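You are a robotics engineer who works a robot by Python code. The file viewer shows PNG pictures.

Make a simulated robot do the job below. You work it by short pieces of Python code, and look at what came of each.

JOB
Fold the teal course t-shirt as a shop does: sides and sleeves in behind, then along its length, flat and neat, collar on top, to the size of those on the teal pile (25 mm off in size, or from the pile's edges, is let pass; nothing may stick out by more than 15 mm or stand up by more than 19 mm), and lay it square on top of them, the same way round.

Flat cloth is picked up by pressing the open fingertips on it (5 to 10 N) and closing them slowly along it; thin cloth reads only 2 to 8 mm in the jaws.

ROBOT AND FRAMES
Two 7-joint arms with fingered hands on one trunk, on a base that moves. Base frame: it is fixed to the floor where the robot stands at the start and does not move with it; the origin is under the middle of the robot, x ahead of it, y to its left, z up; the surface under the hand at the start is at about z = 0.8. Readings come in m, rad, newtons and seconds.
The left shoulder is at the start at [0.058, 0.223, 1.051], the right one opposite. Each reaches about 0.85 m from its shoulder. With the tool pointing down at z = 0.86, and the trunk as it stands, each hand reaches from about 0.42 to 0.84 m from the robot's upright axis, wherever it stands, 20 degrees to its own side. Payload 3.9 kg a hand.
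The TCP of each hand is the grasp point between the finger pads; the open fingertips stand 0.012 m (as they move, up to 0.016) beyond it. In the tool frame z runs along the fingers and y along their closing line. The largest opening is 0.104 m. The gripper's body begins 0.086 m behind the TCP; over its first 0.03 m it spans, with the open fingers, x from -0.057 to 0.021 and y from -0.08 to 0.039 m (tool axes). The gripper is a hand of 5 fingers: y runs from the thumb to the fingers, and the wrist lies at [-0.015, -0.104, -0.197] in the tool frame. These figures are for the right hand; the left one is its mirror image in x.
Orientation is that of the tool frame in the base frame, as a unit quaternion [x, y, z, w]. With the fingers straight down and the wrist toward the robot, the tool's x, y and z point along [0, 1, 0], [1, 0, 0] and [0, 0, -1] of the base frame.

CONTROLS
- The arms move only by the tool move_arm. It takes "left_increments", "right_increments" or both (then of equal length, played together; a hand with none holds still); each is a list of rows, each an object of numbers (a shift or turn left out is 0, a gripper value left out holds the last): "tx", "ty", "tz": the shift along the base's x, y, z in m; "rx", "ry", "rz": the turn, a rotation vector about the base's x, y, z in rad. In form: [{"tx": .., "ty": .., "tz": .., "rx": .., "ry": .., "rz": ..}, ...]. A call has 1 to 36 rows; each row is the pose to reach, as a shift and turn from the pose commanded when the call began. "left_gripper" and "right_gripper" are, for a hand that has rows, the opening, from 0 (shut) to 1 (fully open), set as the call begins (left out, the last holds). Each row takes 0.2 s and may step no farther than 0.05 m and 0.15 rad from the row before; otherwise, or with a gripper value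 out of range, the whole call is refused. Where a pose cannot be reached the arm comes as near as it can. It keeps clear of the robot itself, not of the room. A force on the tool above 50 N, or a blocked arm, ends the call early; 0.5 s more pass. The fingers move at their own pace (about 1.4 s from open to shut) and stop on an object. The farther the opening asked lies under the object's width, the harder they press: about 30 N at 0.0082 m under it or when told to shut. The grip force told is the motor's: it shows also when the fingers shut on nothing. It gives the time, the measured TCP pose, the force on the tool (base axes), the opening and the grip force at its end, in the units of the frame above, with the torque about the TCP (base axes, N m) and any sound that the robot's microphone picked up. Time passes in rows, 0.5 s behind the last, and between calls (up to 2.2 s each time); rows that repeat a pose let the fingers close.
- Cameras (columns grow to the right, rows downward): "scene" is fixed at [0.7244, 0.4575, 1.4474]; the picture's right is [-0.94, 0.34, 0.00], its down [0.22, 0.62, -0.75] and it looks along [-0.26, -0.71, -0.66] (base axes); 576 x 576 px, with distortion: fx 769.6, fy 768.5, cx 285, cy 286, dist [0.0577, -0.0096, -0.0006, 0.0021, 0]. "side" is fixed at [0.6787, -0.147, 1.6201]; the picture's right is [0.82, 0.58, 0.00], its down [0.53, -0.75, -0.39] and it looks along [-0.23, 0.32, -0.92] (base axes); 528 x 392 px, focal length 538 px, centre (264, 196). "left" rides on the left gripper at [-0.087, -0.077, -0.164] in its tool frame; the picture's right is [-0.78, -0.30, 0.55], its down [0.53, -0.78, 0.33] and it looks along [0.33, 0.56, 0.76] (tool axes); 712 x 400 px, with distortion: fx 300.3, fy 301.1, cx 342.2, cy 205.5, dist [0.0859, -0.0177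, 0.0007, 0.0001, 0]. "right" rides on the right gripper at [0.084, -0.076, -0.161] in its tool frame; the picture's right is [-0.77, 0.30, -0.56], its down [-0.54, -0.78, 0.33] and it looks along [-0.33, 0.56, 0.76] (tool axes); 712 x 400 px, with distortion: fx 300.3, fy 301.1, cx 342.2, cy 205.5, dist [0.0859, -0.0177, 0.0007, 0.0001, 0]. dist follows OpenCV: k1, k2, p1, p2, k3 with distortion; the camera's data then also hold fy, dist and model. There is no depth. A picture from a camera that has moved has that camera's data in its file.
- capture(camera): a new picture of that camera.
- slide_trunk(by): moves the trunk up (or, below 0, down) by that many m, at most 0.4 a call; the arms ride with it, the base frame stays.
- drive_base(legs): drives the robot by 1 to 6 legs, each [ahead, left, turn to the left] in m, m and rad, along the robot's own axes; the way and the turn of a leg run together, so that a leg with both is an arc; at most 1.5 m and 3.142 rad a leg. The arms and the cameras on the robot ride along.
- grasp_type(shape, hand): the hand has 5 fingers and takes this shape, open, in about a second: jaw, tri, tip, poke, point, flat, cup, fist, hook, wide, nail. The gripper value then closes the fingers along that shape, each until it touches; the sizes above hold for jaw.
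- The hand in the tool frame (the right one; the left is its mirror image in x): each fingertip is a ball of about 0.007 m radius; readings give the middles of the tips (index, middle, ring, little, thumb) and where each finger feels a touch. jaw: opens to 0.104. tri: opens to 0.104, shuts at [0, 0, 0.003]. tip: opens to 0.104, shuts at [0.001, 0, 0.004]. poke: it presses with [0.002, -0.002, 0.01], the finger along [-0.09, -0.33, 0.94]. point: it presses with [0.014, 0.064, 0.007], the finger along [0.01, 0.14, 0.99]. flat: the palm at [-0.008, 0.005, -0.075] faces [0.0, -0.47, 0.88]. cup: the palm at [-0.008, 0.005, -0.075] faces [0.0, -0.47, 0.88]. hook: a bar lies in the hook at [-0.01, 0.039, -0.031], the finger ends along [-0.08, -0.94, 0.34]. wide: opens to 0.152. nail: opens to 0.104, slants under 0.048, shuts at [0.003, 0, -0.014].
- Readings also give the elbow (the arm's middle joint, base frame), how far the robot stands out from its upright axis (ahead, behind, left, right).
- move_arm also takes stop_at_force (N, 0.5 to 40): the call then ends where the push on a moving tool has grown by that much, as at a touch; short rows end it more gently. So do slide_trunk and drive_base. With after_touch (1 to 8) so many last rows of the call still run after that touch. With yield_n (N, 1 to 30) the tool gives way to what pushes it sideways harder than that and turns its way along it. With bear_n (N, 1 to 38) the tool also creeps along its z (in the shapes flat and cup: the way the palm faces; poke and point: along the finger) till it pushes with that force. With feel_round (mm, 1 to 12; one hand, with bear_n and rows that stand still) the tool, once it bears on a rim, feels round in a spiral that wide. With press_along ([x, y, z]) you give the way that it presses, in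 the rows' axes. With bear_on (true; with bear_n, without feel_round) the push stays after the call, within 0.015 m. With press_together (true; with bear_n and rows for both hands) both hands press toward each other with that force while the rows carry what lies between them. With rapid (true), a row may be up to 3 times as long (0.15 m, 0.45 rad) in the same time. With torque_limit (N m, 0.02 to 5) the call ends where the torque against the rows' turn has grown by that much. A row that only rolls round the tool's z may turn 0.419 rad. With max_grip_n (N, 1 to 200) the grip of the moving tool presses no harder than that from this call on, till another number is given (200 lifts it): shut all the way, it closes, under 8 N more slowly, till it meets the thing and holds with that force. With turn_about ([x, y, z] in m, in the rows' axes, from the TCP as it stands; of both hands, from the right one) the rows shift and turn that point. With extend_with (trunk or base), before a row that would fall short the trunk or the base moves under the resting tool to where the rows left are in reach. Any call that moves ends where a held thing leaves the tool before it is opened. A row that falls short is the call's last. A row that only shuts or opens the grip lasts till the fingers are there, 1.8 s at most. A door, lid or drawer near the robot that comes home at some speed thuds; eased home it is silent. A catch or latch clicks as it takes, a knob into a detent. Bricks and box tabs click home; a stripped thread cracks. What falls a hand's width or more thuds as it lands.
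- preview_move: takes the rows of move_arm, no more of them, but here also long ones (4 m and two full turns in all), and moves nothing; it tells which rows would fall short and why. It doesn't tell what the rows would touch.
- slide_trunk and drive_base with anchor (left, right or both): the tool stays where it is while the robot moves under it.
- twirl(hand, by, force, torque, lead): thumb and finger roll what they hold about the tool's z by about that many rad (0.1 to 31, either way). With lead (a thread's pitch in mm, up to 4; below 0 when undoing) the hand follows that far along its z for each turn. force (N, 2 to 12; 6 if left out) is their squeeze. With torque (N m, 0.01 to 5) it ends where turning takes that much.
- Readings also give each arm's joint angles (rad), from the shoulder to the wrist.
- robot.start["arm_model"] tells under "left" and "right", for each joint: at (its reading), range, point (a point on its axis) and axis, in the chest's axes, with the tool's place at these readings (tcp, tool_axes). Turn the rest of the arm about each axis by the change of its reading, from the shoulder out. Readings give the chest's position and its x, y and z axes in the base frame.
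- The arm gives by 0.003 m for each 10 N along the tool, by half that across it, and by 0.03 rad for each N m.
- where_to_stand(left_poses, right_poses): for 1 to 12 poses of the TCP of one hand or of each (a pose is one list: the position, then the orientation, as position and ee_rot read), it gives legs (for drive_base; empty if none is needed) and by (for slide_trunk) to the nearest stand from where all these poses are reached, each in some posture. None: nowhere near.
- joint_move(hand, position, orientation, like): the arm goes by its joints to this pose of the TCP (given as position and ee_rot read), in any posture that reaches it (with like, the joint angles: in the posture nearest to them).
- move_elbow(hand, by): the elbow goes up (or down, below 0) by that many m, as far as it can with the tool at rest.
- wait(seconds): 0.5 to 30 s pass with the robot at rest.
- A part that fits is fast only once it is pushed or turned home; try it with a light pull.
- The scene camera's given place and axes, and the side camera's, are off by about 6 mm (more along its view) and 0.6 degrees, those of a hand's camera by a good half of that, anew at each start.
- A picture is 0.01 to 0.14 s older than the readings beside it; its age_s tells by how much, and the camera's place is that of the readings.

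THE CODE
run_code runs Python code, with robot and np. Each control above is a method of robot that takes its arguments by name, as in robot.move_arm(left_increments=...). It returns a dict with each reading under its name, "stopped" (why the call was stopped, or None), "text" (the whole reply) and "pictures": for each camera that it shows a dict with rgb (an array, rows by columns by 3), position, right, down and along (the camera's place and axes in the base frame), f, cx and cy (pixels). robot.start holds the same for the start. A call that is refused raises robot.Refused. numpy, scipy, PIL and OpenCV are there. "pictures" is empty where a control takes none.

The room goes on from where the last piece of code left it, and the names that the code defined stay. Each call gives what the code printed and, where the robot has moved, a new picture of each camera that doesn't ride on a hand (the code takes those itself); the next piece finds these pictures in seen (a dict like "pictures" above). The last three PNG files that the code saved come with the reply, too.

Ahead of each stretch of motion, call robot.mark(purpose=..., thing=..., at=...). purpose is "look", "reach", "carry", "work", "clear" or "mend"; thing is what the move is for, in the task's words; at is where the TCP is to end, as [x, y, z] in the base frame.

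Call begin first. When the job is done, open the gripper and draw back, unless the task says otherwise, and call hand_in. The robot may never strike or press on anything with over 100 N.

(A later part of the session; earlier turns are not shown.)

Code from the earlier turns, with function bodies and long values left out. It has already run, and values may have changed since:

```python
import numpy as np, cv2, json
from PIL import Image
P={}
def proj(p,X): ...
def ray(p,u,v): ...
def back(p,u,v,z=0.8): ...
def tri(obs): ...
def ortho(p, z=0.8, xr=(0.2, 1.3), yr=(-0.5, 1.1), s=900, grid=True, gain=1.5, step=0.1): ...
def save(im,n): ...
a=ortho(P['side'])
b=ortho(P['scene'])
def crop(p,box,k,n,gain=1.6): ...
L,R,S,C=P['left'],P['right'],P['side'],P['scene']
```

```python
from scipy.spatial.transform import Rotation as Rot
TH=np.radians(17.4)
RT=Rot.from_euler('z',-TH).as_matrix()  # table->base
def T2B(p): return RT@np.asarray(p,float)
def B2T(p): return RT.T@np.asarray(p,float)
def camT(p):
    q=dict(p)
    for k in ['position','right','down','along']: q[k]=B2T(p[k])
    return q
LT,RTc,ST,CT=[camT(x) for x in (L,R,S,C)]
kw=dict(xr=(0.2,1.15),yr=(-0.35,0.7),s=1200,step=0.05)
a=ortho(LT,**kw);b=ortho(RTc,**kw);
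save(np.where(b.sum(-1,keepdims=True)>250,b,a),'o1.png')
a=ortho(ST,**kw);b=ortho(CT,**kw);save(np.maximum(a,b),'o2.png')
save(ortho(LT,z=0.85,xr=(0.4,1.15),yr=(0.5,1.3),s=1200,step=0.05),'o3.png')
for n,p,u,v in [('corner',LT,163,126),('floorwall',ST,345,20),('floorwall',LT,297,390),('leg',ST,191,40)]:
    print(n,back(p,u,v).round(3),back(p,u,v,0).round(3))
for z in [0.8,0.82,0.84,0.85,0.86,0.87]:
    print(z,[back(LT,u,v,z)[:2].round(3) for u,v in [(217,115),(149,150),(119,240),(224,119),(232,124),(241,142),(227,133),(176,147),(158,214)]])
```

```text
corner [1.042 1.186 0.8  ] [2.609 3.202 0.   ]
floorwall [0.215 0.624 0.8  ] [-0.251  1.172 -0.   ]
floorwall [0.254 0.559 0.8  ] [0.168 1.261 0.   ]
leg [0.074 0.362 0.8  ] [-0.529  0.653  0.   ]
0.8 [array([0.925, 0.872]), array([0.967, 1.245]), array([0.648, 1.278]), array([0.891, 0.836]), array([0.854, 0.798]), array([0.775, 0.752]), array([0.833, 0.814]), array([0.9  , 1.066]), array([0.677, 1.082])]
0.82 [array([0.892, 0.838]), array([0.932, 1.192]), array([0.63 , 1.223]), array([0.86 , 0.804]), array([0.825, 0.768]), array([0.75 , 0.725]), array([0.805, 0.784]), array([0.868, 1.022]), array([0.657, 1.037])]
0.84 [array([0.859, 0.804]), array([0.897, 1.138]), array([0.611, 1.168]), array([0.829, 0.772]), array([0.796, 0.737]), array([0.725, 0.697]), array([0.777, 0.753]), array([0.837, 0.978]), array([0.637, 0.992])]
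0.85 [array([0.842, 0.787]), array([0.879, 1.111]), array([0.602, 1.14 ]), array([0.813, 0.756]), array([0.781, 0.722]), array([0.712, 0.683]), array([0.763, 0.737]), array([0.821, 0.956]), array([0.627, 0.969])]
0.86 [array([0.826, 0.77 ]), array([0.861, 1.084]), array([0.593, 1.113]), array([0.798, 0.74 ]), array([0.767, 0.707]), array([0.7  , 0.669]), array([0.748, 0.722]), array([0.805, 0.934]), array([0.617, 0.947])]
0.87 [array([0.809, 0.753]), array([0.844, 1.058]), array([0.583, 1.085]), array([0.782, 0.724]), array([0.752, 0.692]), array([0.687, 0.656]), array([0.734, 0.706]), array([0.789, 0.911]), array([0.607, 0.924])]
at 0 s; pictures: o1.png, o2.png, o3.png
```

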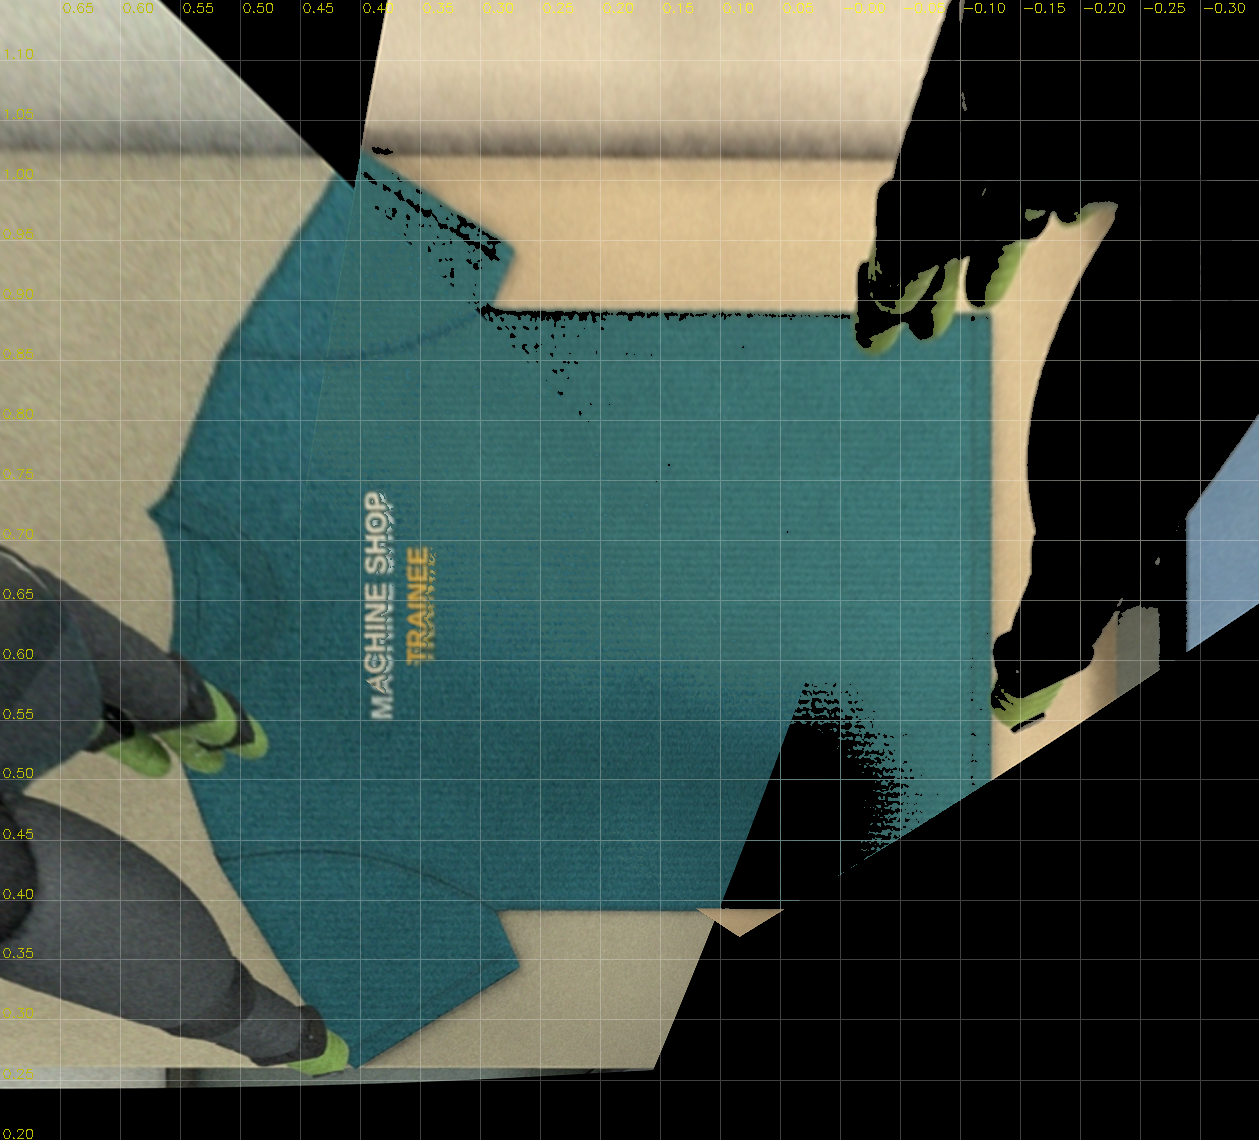

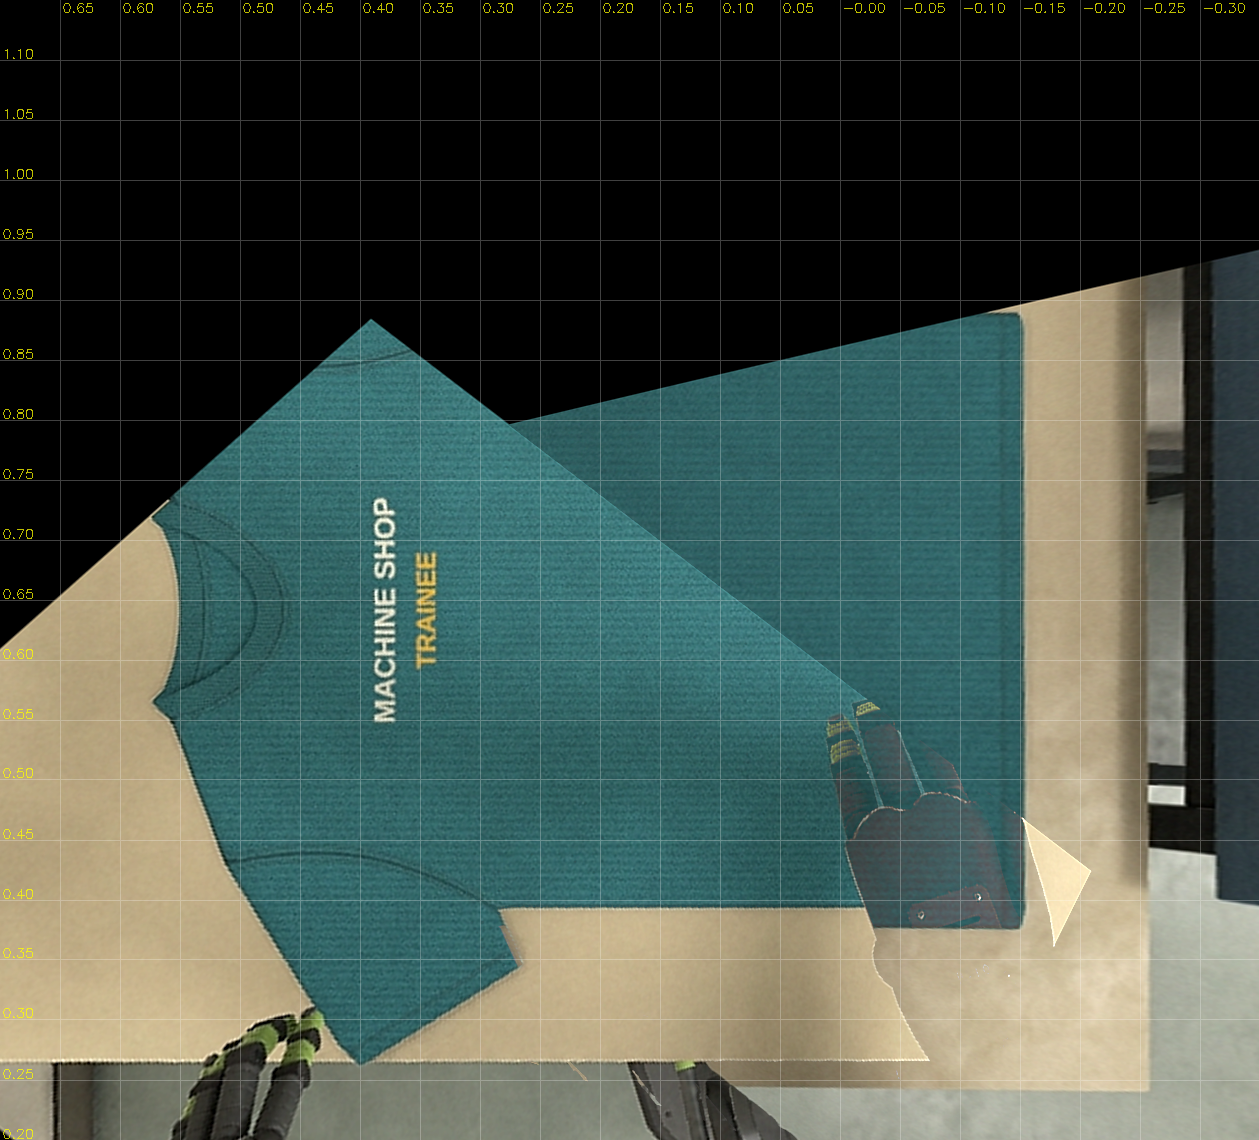

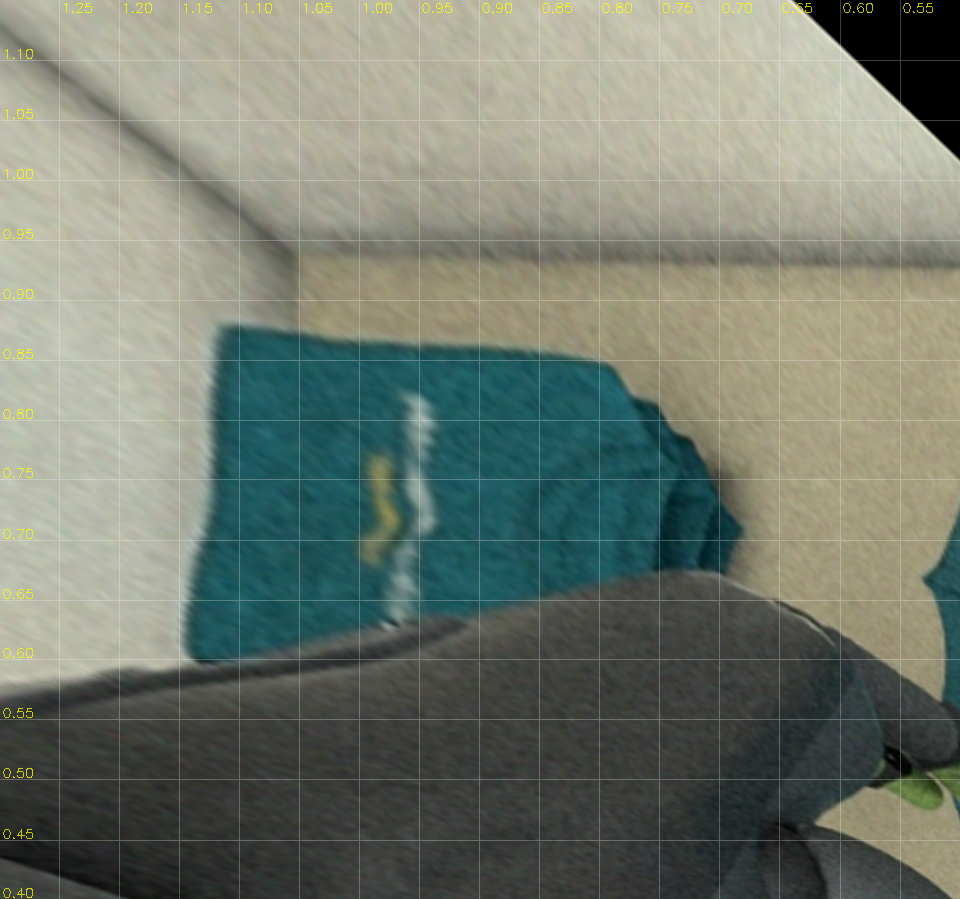

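```python
from scipy.optimize import least_squares
AM=robot.start['arm_model']
def fk(h,q):
    m=AM[h]; Rm=np.eye(3); t=np.zeros(3); pts=[]
    for i in range(7):
        p=np.array(m['point'][i]); ax=np.array(m['axis'][i]); ax=ax/np.linalg.norm(ax)
        pts.append(Rm@p+t)
        Ri=Rot.from_rotvec(ax*(q[i]-m['at'][i])).as_matrix()
        t=Rm@(p-Ri@p)+t; Rm=Rm@Ri
    return Rm@np.array(m['tcp'])+t, Rm@np.array(m['tool_axes']).T, np.array(pts)
st=robot.start
Cp=np.array(st['chest position']); Cr=np.array(st['chest axes']).T
for h in ['left','right']:
    p,Rr,pts=fk(h,st[h+'_joint angles'])
    print(h,Cr@p+Cp,(Cr@Rr).round(3),(pts@Cr.T+Cp).round(3))
R0=np.array([[0,1,0],[1,0,0],[0,0,-1.]]).T
def ori(yaw=0,tilt=0,roll=0):
    # degrees; tilt>0: fingers point ahead; yaw>0: to the left
    return (Rot.from_euler('z',yaw,degrees=True)*Rot.from_euler('y',-tilt,degrees=True)*Rot.from_euler('x',roll,degrees=True)).as_matrix()@R0
def ik(h,pos,Rt,q0,Cp=Cp,Cr=Cr,w=0.003):
    pc=Cr.T@(np.array(pos)-Cp); Rc=Cr.T@Rt
    rg=np.array(AM[h]['range']); q0=np.clip(q0,rg[:,0]+1e-3,rg[:,1]-1e-3)
    def f(q):
        p,Rr,_=fk(h,q)
        return np.r_[p-pc,0.25*Rot.from_matrix(Rr@Rc.T).as_rotvec(),w*(q-q0)]
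    s=least_squares(f,q0,bounds=(rg[:,0],rg[:,1]),max_nfev=40)
    r=f(s.x); return s.x,np.linalg.norm(r[:6])
import time
t=time.time()
ql=np.array(st['left_joint angles'])
for z in [0.81,1.0,1.15,1.34]:
    for a in [0.28,0.35,0.45,0.55,0.7,0.8,0.88]:
        print(z,a,[(tl,int(1000*ik('left',[a,0.31,z],ori(0,tl),ql)[1])) for tl in [-20,0,20,40,60,80]])
print(time.time()-t)
```

```text
left [0.42463511 0.21298377 1.02010393] [[-0.     1.     0.003]
 [ 1.     0.    -0.   ]
 [-0.     0.003 -1.   ]] [[0.058 0.154 1.051]
 [0.058 0.223 1.051]
 [0.121 0.298 1.041]
 [0.28  0.464 1.031]
 [0.304 0.393 1.095]
 [0.32  0.228 1.217]
 [0.353 0.228 1.173]]
right [ 0.51569615 -0.16517255  1.10635252] [[ 0.002  1.     0.002]
 [ 1.    -0.002 -0.   ]
 [-0.     0.002 -1.   ]] [[ 0.058 -0.154  1.051]
 [ 0.058 -0.223  1.051]
 [ 0.136 -0.28   1.065]
 [ 0.327 -0.4    1.113]
 [ 0.366 -0.336  1.177]
 [ 0.411 -0.18   1.303]
 [ 0.444 -0.18   1.26 ]]
0.81 0.28 [(-20, 12), (0, 56), (20, 68), (40, 35), (60, 1), (80, 0)]
0.81 0.35 [(-20, 0), (0, 12), (20, 40), (40, 23), (60, 0), (80, 0)]
0.81 0.45 [(-20, 0), (0, 0), (20, 0), (40, 0), (60, 0), (80, 0)]
0.81 0.55 [(-20, 0), (0, 0), (20, 0), (40, 0), (60, 0), (80, 0)]
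0.81 0.7 [(-20, 0), (0, 0), (20, 0), (40, 0), (60, 0), (80, 0)]
0.81 0.8 [(-20, 66), (0, 12), (20, 0), (40, 0), (60, 0), (80, 0)]
0.81 0.88 [(-20, 127), (0, 77), (20, 35), (40, 11), (60, 22), (80, 54)]
1.0 0.28 [(-20, 0), (0, 15), (20, 61), (40, 94), (60, 99), (80, 108)]
1.0 0.35 [(-20, 0), (0, 0), (20, 32), (40, 73), (60, 79), (80, 43)]
1.0 0.45 [(-20, 0), (0, 0), (20, 0), (40, 16), (60, 27), (80, 0)]
1.0 0.55 [(-20, 0), (0, 0), (20, 0), (40, 0), (60, 0), (80, 0)]
1.0 0.7 [(-20, 8), (0, 0), (20, 0), (40, 0), (60, 0), (80, 0)]
1.0 0.8 [(-20, 80), (0, 23), (20, 0), (40, 0), (60, 0), (80, 0)]
1.0 0.88 [(-20, 138), (0, 83), (20, 33), (40, 0), (60, 0), (80, 6)]
1.15 0.28 [(-20, 0), (0, 0), (20, 0), (40, 18), (60, 64), (80, 94)]
1.15 0.35 [(-20, 0), (0, 0), (20, 0), (40, 5), (60, 53), (80, 78)]
1.15 0.45 [(-20, 0), (0, 0), (20, 0), (40, 0), (60, 7), (80, 21)]
1.15 0.55 [(-20, 0), (0, 0), (20, 0), (40, 0), (60, 0), (80, 0)]
1.15 0.7 [(-20, 50), (0, 0), (20, 0), (40, 0), (60, 0), (80, 0)]
1.15 0.8 [(-20, 116), (0, 59), (20, 4), (40, 0), (60, 0), (80, 0)]
1.15 0.88 [(-20, 171), (0, 114), (20, 62), (40, 16), (60, 0), (80, 0)]
1.34 0.28 [(-20, 90), (0, 50), (20, 7), (40, 0), (60, 0), (80, 0)]
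1.34 0.35 [(-20, 53), (0, 8), (20, 0), (40, 0), (60, 0), (80, 0)]
1.34 0.45 [(-20, 10), (0, 0), (20, 0), (40, 0), (60, 0), (80, 0)]
1.34 0.55 [(-20, 52), (0, 1), (20, 0), (40, 0), (60, 0), (80, 0)]
1.34 0.7 [(-20, 133), (0, 75), (20, 18), (40, 0), (60, 0), (80, 0)]
1.34 0.8 [(-20, 190), (0, 132), (20, 76), (40, 23), (60, 0), (80, 0)]
1.34 0.88 [(-20, 238), (0, 181), (20, 127), (40, 79), (60, 41), (80, 24)]
8.683351039886475
at 0 s; pictures: none, as the robot has not moved
```

```python
from scipy.interpolate import PchipInterpolator, CubicSpline
from scipy.spatial.transform import Slerp
cur=dict(robot.start)
HS=['left','right']
def upd(r,show=True):
    global cur
    cur={**cur,**{k:v for k,v in r.items() if k not in('pictures',)}}
    if show:
        print('t',r.get('time_s'),'stopped',r.get('stopped'))
        for h in HS:
            p,Rm=pose(h)
            print(' ',h,p.round(4),'ypr',ypr(Rm).round(1),'F',B2T(cur[h+'_wrist_force']).round(1),'open',cur[h+'_opening'],'gf',cur[h+'_grasp_force'],'elb',B2T(cur[h+'_elbow']).round(2))
    return r
def pose(h):
    return B2T(cur[h+'_position']), RT.T@Rot.from_quat(cur[h+'_ee_rot']).as_matrix()
def ypr(Rm):
    e=Rot.from_matrix(Rm@R0.T).as_euler('ZYX',degrees=True); return np.array([e[0],-e[1],e[2]])
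def basepose():
    x,y,hd=cur['robot x, y, heading']; p=B2T([x,y,0]); return np.array([p[0],p[1],np.degrees(hd+TH)])
def chestT():
    return B2T(cur['chest position']), RT.T@np.array(cur['chest axes']).T
def ease(n,k=0.25):
    t=np.linspace(0,1,2001); v=np.minimum(1,np.minimum(t+0.03,1.03-t)/k); s=np.r_[0,np.cumsum((v[1:]+v[:-1])/2)]; s/=s[-1]
    return np.interp(np.arange(1,n+1)/n,t,s)
def path(h,wps,n,knots=None,k=0.25,start=None):
    # wps: [a,l,z,yaw,tilt,roll] in the table frame; start is the present pose
    if start is None:
        p,Rm=pose(h); start=np.r_[p,ypr(Rm)]
    W=np.array([start]+[list(w)+[0]*(6-len(w)) for w in wps],float)
    if knots is None:
        d=np.linalg.norm(np.diff(W[:,:3],axis=0),axis=1)+0.001*np.linalg.norm(np.diff(W[:,3:],axis=0),axis=1)+1e-6
        knots=np.r_[0,np.cumsum(d)]/d.sum()
    f=PchipInterpolator(knots,W)
    return f(ease(n,k) if k else np.arange(1,n+1)/n)
def rows(h,PW):
    p0,Rs=pose(h); out=[]
    for w in PW:
        d=T2B(w[:3]-p0); rv=T2B(Rot.from_matrix(ori(*w[3:6])@Rs.T).as_rotvec())
        out.append(dict(tx=float(d[0]),ty=float(d[1]),tz=float(d[2]),rx=float(rv[0]),ry=float(rv[1]),rz=float(rv[2])))
    return out
def steps(h,PW):
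    p0,Rs=pose(h); ps=np.vstack([p0,PW[:,:3]]); Rs=[Rs]+[ori(*w[3:6]) for w in PW]
    return np.linalg.norm(np.diff(ps,axis=0),axis=1).max().round(3), round(max(Rot.from_matrix(b@a.T).magnitude() for a,b in zip(Rs,Rs[1:])),3)
def prev(PL=None,PR=None):
    kw={}
    for h,PW in (('left',PL),('right',PR)):
        if PW is not None: kw[h+'_increments']=rows(h,PW); print(h,'steps',steps(h,PW))
    r=robot.preview_move(**kw); print(r['text']); return r
def go(PL=None,PR=None,gl=None,gr=None,show=True,**kw):
    for h,PW,g in (('left',PL,gl),('right',PR,gr)):
        if PW is not None:
            kw[h+'_increments']=rows(h,PW)
            if g is not None: kw[h+'_gripper']=g
    return upd(robot.move_arm(**kw),show)
def leg_to(a,l,hd):
    b=basepose(); th=np.radians(hd-b[2]); d=np.array([a-b[0],l-b[1]])
    ang=-(np.radians(b[2])+th/2); Rm=np.array([[np.cos(ang),-np.sin(ang)],[np.sin(ang),np.cos(ang)]])
    v=Rm@d/np.sinc(th/2/np.pi); return [float(v[0]),float(v[1]),float(th)]
def cap(c):
    return camT(robot.capture(camera=c)['pictures'][c])
def mark(purpose,thing,at): robot.mark(purpose=purpose,thing=thing,at=[float(x) for x in T2B(at)])
print(basepose(),leg_to(0,0.21,0))
mark('reach','teal course t-shirt',[0.506,0.52,0.82])
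r=upd(robot.drive_base(legs=[leg_to(0.0,0.21,0)]))
print(r['text']); print(basepose())
L1,R1=cap('left'),cap('right')
save(cv2.resize(L1['rgb'],None,fx=2,fy=2,interpolation=cv2.INTER_CUBIC),'l.png');save(cv2.resize(R1['rgb'],None,fx=2,fy=2,interpolation=cv2.INTER_CUBIC),'r.png')
```

```text
[-4.59984779e-04  7.99008137e-04  1.74000000e+01] [0.03222228524699235, 0.20752085558821093, -0.3036872898470133]
t 2.1 stopped None
  left [0.4294 0.4205 1.0181] ypr [-0.4 -0.   0. ] F [-0.1  0.2 -0.1] open 0.1037 gf 0.2 elb [0.28 0.67 1.03]
  right [0.5187 0.0429 1.1047] ypr [-0.4 -0.1 -0.1] F [ 0.2 -0.   0.4] open 0.1037 gf 0.1 elb [ 0.33 -0.19  1.11]
time_s: 2.1
left_position: [0.5355, 0.2728, 1.0181]
left_ee_rot: [0.808, 0.589, 0.0, 0.0]
left_wrist_force: [0.0, 0.2, -0.1]
left_torque: [-0.03, 0.0, -0.01]
left_opening: 0.1037
left_grasp_force: 0.2
left_shape: jaw
left_fingertips: [[-0.0062, 0.0582, 0.0037], [0.0112, 0.0585, 0.0038], [0.0279, 0.0603, 0.0006], [0.0431, 0.0571, -0.0194], [-0.0008, -0.059, 0.0027]]
left_joint angles: [1.583, 0.866, -0.705, 2.244, 1.285, -2.012, 1.093]
left_elbow: [0.472, 0.556, 1.031]
right_position: [0.5078, -0.1142, 1.1047]
right_ee_rot: [0.808, 0.589, -0.001, 0.0]
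right_wrist_force: [0.2, -0.1, 0.4]
right_torque: [0.01, 0.05, 0.0]
right_opening: 0.1037
right_grasp_force: 0.1
right_shape: jaw
right_fingertips: [[0.0057, 0.0587, 0.0028], [-0.0111, 0.0592, 0.0036], [-0.0284, 0.0585, -0.0001], [-0.0436, 0.057, -0.0194], [-0.0007, -0.0594, 0.0024]]
right_joint angles: [1.923, 0.618, -0.963, 1.744, -1.906, 1.937, -2.194]
right_elbow: [0.255, -0.281, 1.113]
trunk travel left (down, up): [-0.175, 0.216]
robot x, y, heading: [0.0623, 0.199, -0.314]
stands out: [0.59, 0.42, 0.54, 0.48]
chest position: [0.0842, 0.194, 1.0567]
chest axes: [[0.9388, -0.3005, -0.1685], [0.3047, 0.9524, -0.0011], [0.1608, -0.0503, 0.9857]]
[-5.99451924e-05  2.08524067e-01 -5.90874767e-01]
at 2 s; pictures: scene, side, l.png, r.png
```

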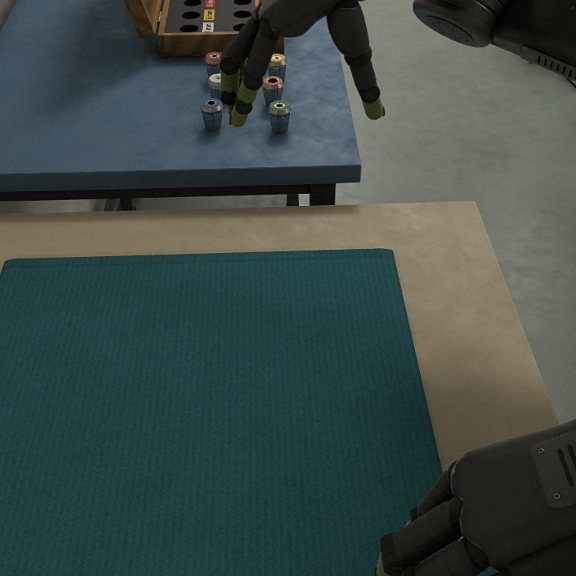

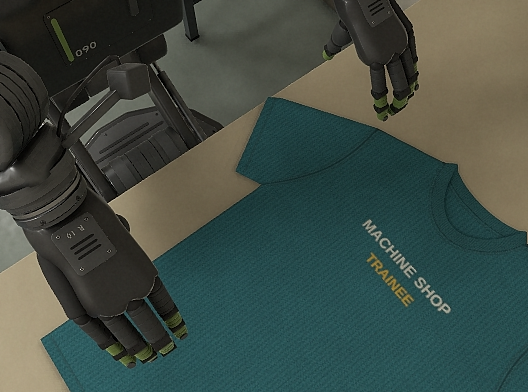

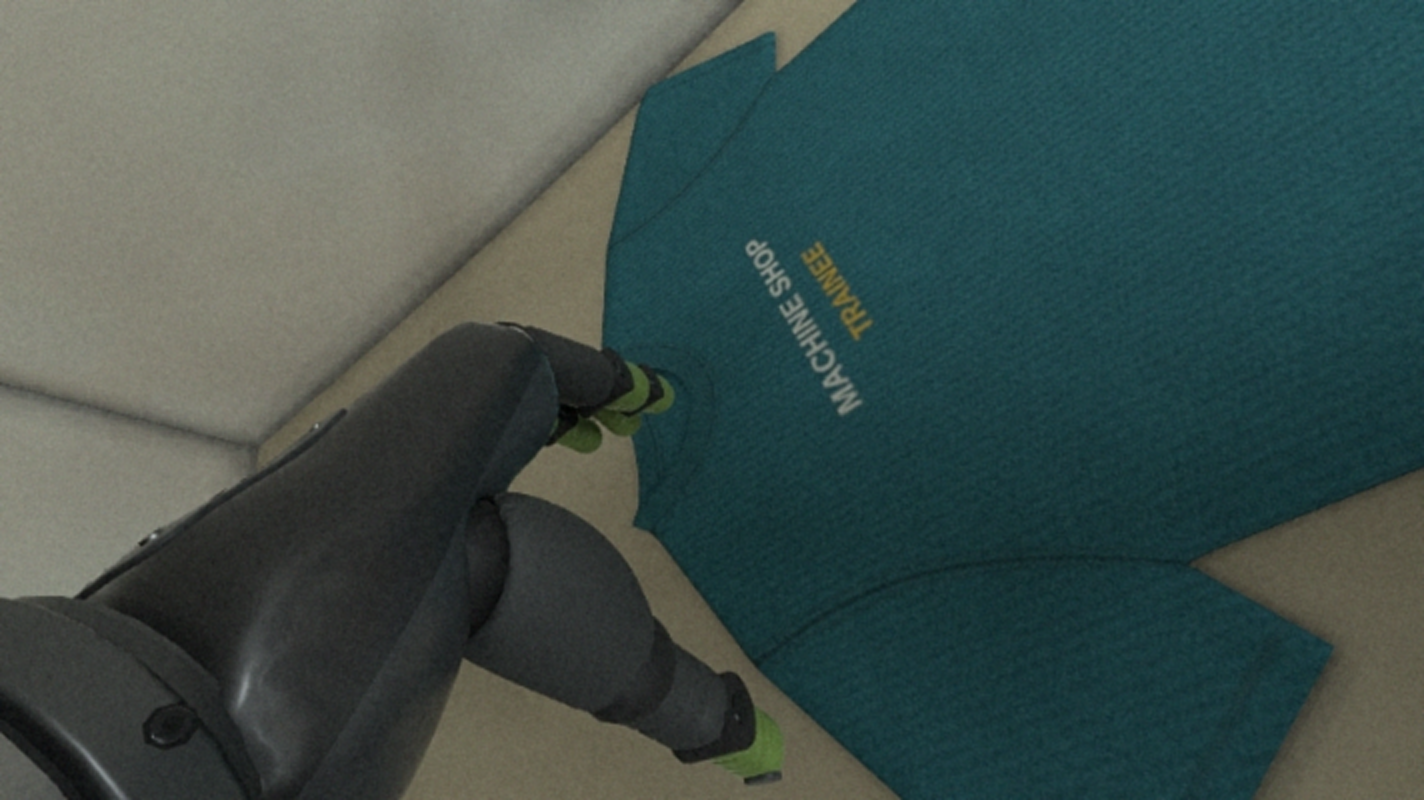

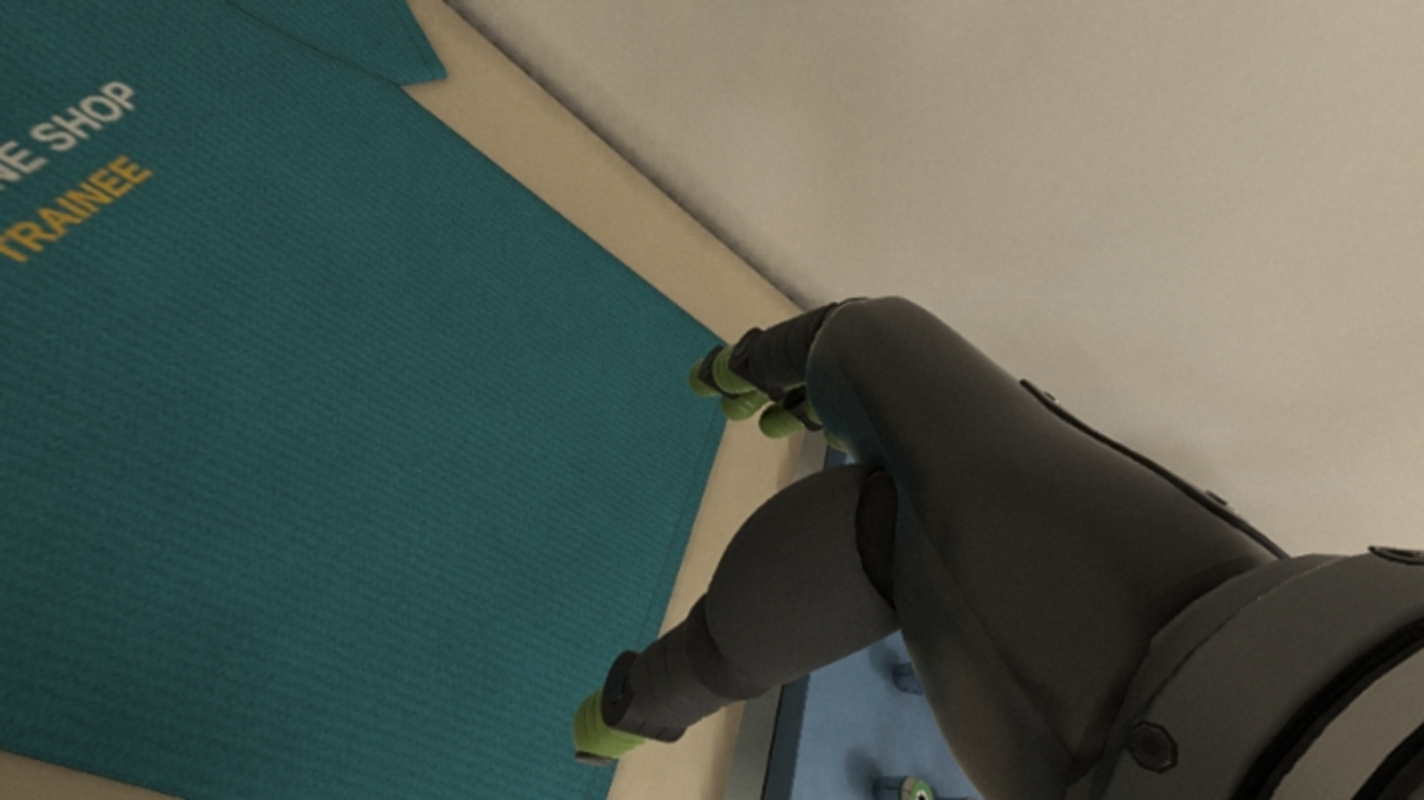

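```python
def relcam(h,c):
    p,Rm=pose(h); return {k:(Rm.T@(c[k]-p) if k=='position' else Rm.T@c[k]) for k in ['position','right','down','along']}
RC={'left':relcam('left',L1),'right':relcam('right',R1)}
def simcam(h,w):
    Rm=ori(*w[3:6]); c=dict(L1)
    for k in RC[h]: c[k]=Rm@RC[h][k]+(np.array(w[:3]) if k=='position' else 0)
    return c
pile=np.array([[0.826,0.77,.86],[0.861,1.084,.86],[0.593,1.113,.86],[0.56,0.79,.86]])
cp,cr=chestT()
for w in [[0.5,0.54,1.02,50,0,0],[0.52,0.55,1.04,60,0,0],[0.52,0.55,1.04,50,0,20],[0.52,0.54,1.04,40,0,30],[0.52,0.54,1.04,30,0,40],[0.52,0.56,1.04,55,10,10]]:
    q,e=ik('left',w[:3],ori(*w[3:]),np.array(cur['left_joint angles']),cp,cr)
    print(w,proj(simcam('left',w),pile).round(0).tolist(),round(e,4),q.round(2))
```

```text
[0.5, 0.54, 1.02, 50, 0, 0] [[375.0, 45.0], [272.0, 43.0], [214.0, 146.0], [299.0, 191.0]] 0.0001 [ 2.04  0.99 -1.4   1.9   1.19 -2.01  1.59]
[0.52, 0.55, 1.04, 60, 0, 0] [[419.0, 43.0], [312.0, 19.0], [244.0, 122.0], [321.0, 186.0]] 0.0001 [ 2.2   0.91 -1.6   1.74  1.25 -2.01  1.68]
[0.52, 0.55, 1.04, 50, 0, 20] [[399.0, 17.0], [303.0, 41.0], [275.0, 157.0], [350.0, 192.0]] 0.0001 [ 2.34  0.75 -1.87  1.6   1.33 -2.01  1.37]
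[0.52, 0.54, 1.04, 40, 0, 30] [[374.0, 37.0], [301.0, 82.0], [294.0, 191.0], [362.0, 206.0]] 0.0001 [ 2.34  0.69 -1.91  1.61  1.29 -2.01  1.19]
[0.52, 0.54, 1.04, 30, 0, 40] [[368.0, 60.0], [314.0, 119.0], [324.0, 220.0], [386.0, 220.0]] 0.0001 [ 2.34  0.66 -1.94  1.66  1.21 -2.01  1.01]
[0.52, 0.56, 1.04, 55, 10, 10] [[444.0, 62.0], [345.0, 65.0], [291.0, 165.0], [359.0, 213.0]] 0.0001 [ 2.32  0.84 -1.82  1.77  1.17 -2.01  1.6 ]
at 2 s; pictures: none, as the robot has not moved
```

```python
handpoly=np.array([[0,300],[40,292],[160,205],[225,163],[262,160],[340,190],[340,210],[300,228],[272,235],[395,360],[395,400],[0,400]],np.float32)
res=[]
for a in [0.47,0.5,0.53]:
  for l in [0.48,0.52,0.56]:
    for z in [0.92,0.96,1.0]:
      for yaw in [25,35,45,55]:
        for roll in [-10,0,10,20]:
          w=[a,l,z,yaw,0,roll]
          uv=proj(simcam('left',w),pile)
          m=min(min(-cv2.pointPolygonTest(handpoly,(float(u),float(v)),True),v) for u,v in uv)
          res.append((round(m),w,uv.round(0).tolist()))
res.sort(key=lambda x:-x[0]+0.4*x[1][3])
for x in res[:12]: 
    w=x[1]; print(x,round(ik('left',w[:3],ori(*w[3:]),np.array(cur['left_joint angles']),cp,cr)[1],4))
```

```text
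(10, [0.47, 0.48, 0.92, 35, 0, -10], [[257.0, 38.0], [151.0, 52.0], [74.0, 160.0], [180.0, 180.0]]) 0.0
(14, [0.5, 0.48, 0.92, 45, 0, -10], [[289.0, 23.0], [187.0, 22.0], [104.0, 125.0], [194.0, 166.0]]) 0.0
(8, [0.47, 0.48, 0.92, 45, 0, -10], [[297.0, 8.0], [194.0, 12.0], [114.0, 113.0], [205.0, 148.0]]) 0.0001
(7, [0.47, 0.48, 1.0, 45, 0, 20], [[342.0, 7.0], [269.0, 45.0], [248.0, 153.0], [309.0, 168.0]]) 0.0001
(10, [0.47, 0.48, 1.0, 55, 0, -10], [[362.0, 30.0], [264.0, 11.0], [188.0, 100.0], [268.0, 151.0]]) 0.0001
(5, [0.47, 0.52, 0.92, 45, 0, -10], [[317.0, 5.0], [205.0, 10.0], [124.0, 114.0], [223.0, 152.0]]) 0.0
(9, [0.47, 0.52, 1.0, 55, 0, -10], [[381.0, 31.0], [275.0, 11.0], [197.0, 103.0], [283.0, 158.0]]) 0.0001
(5, [0.53, 0.48, 0.92, 45, 0, -10], [[281.0, 38.0], [179.0, 33.0], [95.0, 138.0], [182.0, 185.0]]) 0.0
(4, [0.47, 0.56, 1.0, 45, 0, 10], [[372.0, 8.0], [271.0, 39.0], [233.0, 153.0], [317.0, 177.0]]) 0.0001
(8, [0.47, 0.56, 1.0, 55, 0, -10], [[401.0, 32.0], [287.0, 12.0], [206.0, 107.0], [300.0, 166.0]]) 0.0001
(-1, [0.47, 0.52, 0.92, 35, 0, -10], [[276.0, 33.0], [163.0, 49.0], [86.0, 160.0], [199.0, 181.0]]) 0.0
(-1, [0.5, 0.48, 0.92, 35, 0, -10], [[250.0, 52.0], [145.0, 63.0], [65.0, 174.0], [170.0, 200.0]]) 0.0
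at 2 s; pictures: none, as the robot has not moved
```

```python
w=[0.47,0.49,0.97,46,0,-8]
print(proj(simcam('left',w),pile).round(0))
PL=path('left',[w],9); PR=path('right',[[0.508,-0.06,0.95,0,0,0]],9)
print(steps('left',PL),steps('right',PR))
mark('reach','teal course t-shirt',[0.506,0.52,0.82])
r=go(PL,PR,0.42,0.42)
print(cur['left_fingertips'],cur['right_fingertips'])
L2,R2=cap('left'),cap('right')
def big(c,n,k=2,g=1.4): save(np.clip(cv2.resize(c['rgb'],None,fx=k,fy=k,interpolation=cv2.INTER_CUBIC).astype(float)*g,0,255).astype(np.uint8),n)
big(L2,'l.png');big(R2,'r.png')
```

```text
[[323.  32.]
 [222.  30.]
 [153. 128.]
 [242. 166.]]
(np.float64(0.013), 0.113) (np.float64(0.026), 0.001)
t 5.1 stopped None
  left [0.4686 0.4885 0.9716] ypr [45.9 -0.2 -8.1] F [-0.3  0.2  0.2] open 0.0438 gf 0.0 elb [0.24 0.71 1.09]
  right [ 0.5068 -0.0615  0.9515] ypr [-0.  -0.1 -0.1] F [ 0.1  0.  -0.1] open 0.0442 gf 0.1 elb [ 0.22 -0.3   1.04]
[[-0.0058, 0.0282, 0.0043], [0.0112, 0.0282, 0.0039], [0.0262, 0.0303, -0.0001], [0.0433, 0.0318, -0.0129], [0.0004, -0.0298, 0.0031]] [[0.0067, 0.0295, 0.0041], [-0.0103, 0.029, 0.0044], [-0.027, 0.0295, -0.0001], [-0.0426, 0.0318, -0.0121], [0.0002, -0.03, 0.0032]]
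at 5 s; pictures: scene, side, l.png, r.png
```

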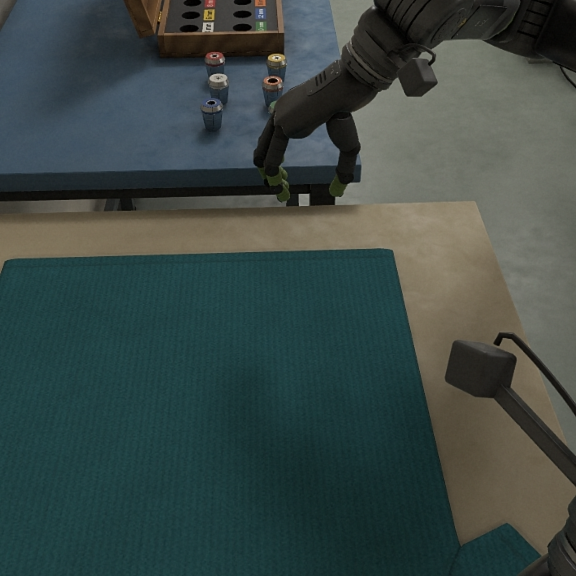

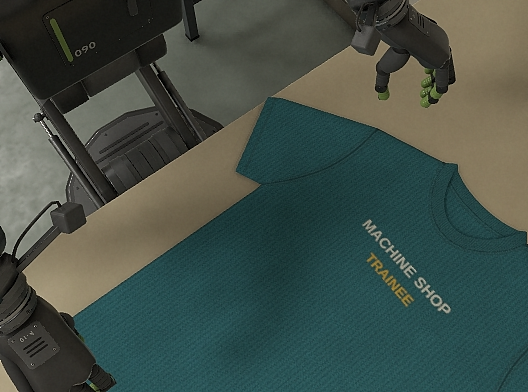

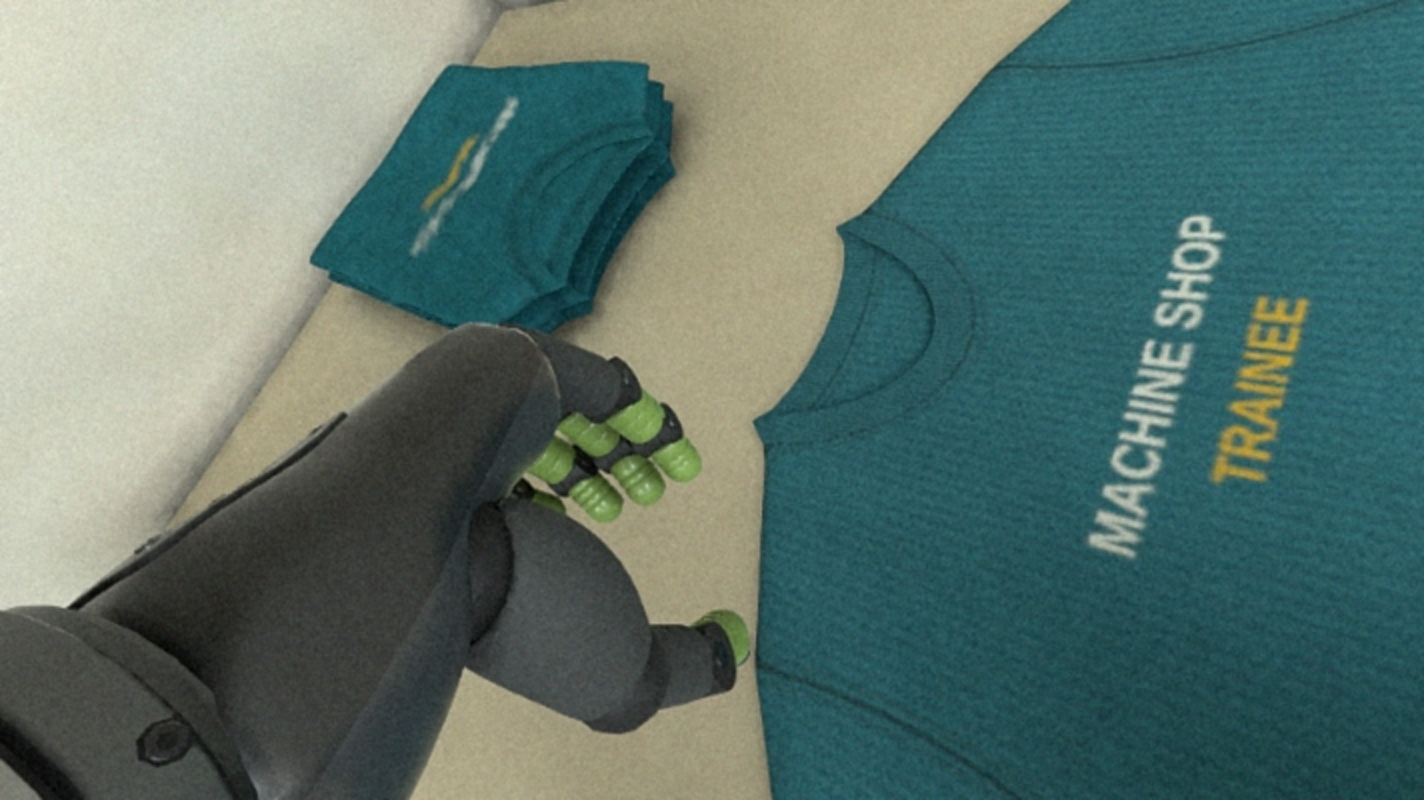

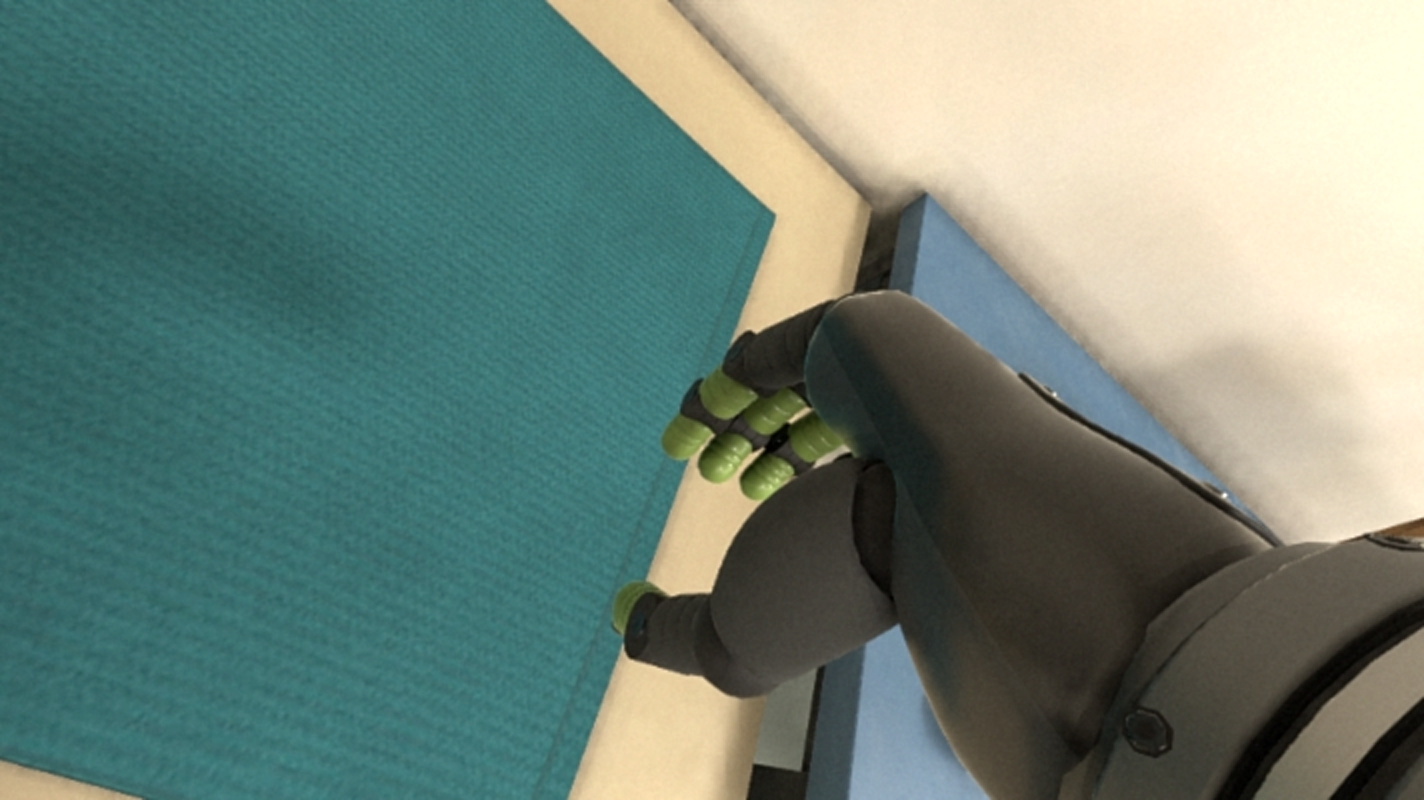

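```python
def capavg(c,n=6):
    ps=[cap(c) for _ in range(n)]; q=dict(ps[0]); q['rgb']=np.mean([p['rgb'] for p in ps],0).round().astype(np.uint8); return q
L2=capavg('left')
crop(L2,(140,10,350,180),6,'c1.png',2.0)
for n,a,b in [('far shoulder',(217,115),(323.5,32)),('far fold',(149,150),(223,32.5)),('near fold',(119,240),(155,131)),('far collar',(227,133),(326,69)),('M',(176.5,146.5),(256.5,49)),('bot collar',(241,142),(338,86)),('tab corner',(163,126),(250,6)),('shirt collar',(295,130),(418,114.5))]:
    print(n,tri([(LT,*a),(L2,*b)]))
save(ortho(L2,z=0.86,xr=(0.45,1.0),yr=(0.6,1.2),s=1800,step=0.05,gain=2),'o3.png')
a=ortho(L2,xr=(0.2,1.1),yr=(-0.3,0.7),s=1200,step=0.05);b=ortho(R2,xr=(0.2,1.1),yr=(-0.3,0.7),s=1200,step=0.05);a[:,560:]=b[:,560:];save(a,'o1.png')
```

```text
far shoulder (array([0.81682653, 0.76052421, 0.86566256]), [array([ 0.1, -0.2]), array([-0.2,  0.2])])
far fold (array([0.831861  , 1.03863058, 0.87637741]), [array([ 0.4, -0.1]), array([-0.4, -0.1])])
near fold (array([0.58516276, 1.08792454, 0.86653719]), [array([ 1.2, -0.1]), array([-1.3, -0.4])])
far collar (array([0.74238197, 0.71564434, 0.86413967]), [array([-0.1,  0.1]), array([ 0.3, -0.1])])
M (array([0.77907278, 0.89361794, 0.87657026]), [array([ 0.4, -0.1]), array([-0.4,  0. ])])
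bot collar (array([0.7463128 , 0.71920013, 0.82340208]), [array([ 0.3, -0.4]), array([-0.5,  0.3])])
tab corner (array([0.92533433, 1.0343619 , 0.85953775]), [array([ 0.3, -0.1]), array([-0.3,  0. ])])
shirt collar (array([0.71184722, 0.56660309, 0.80987943]), [array([-0.3,  0.6]), array([ 0.9, -0.7])])
at 5 s; pictures: c1.png, o3.png, o1.png
```

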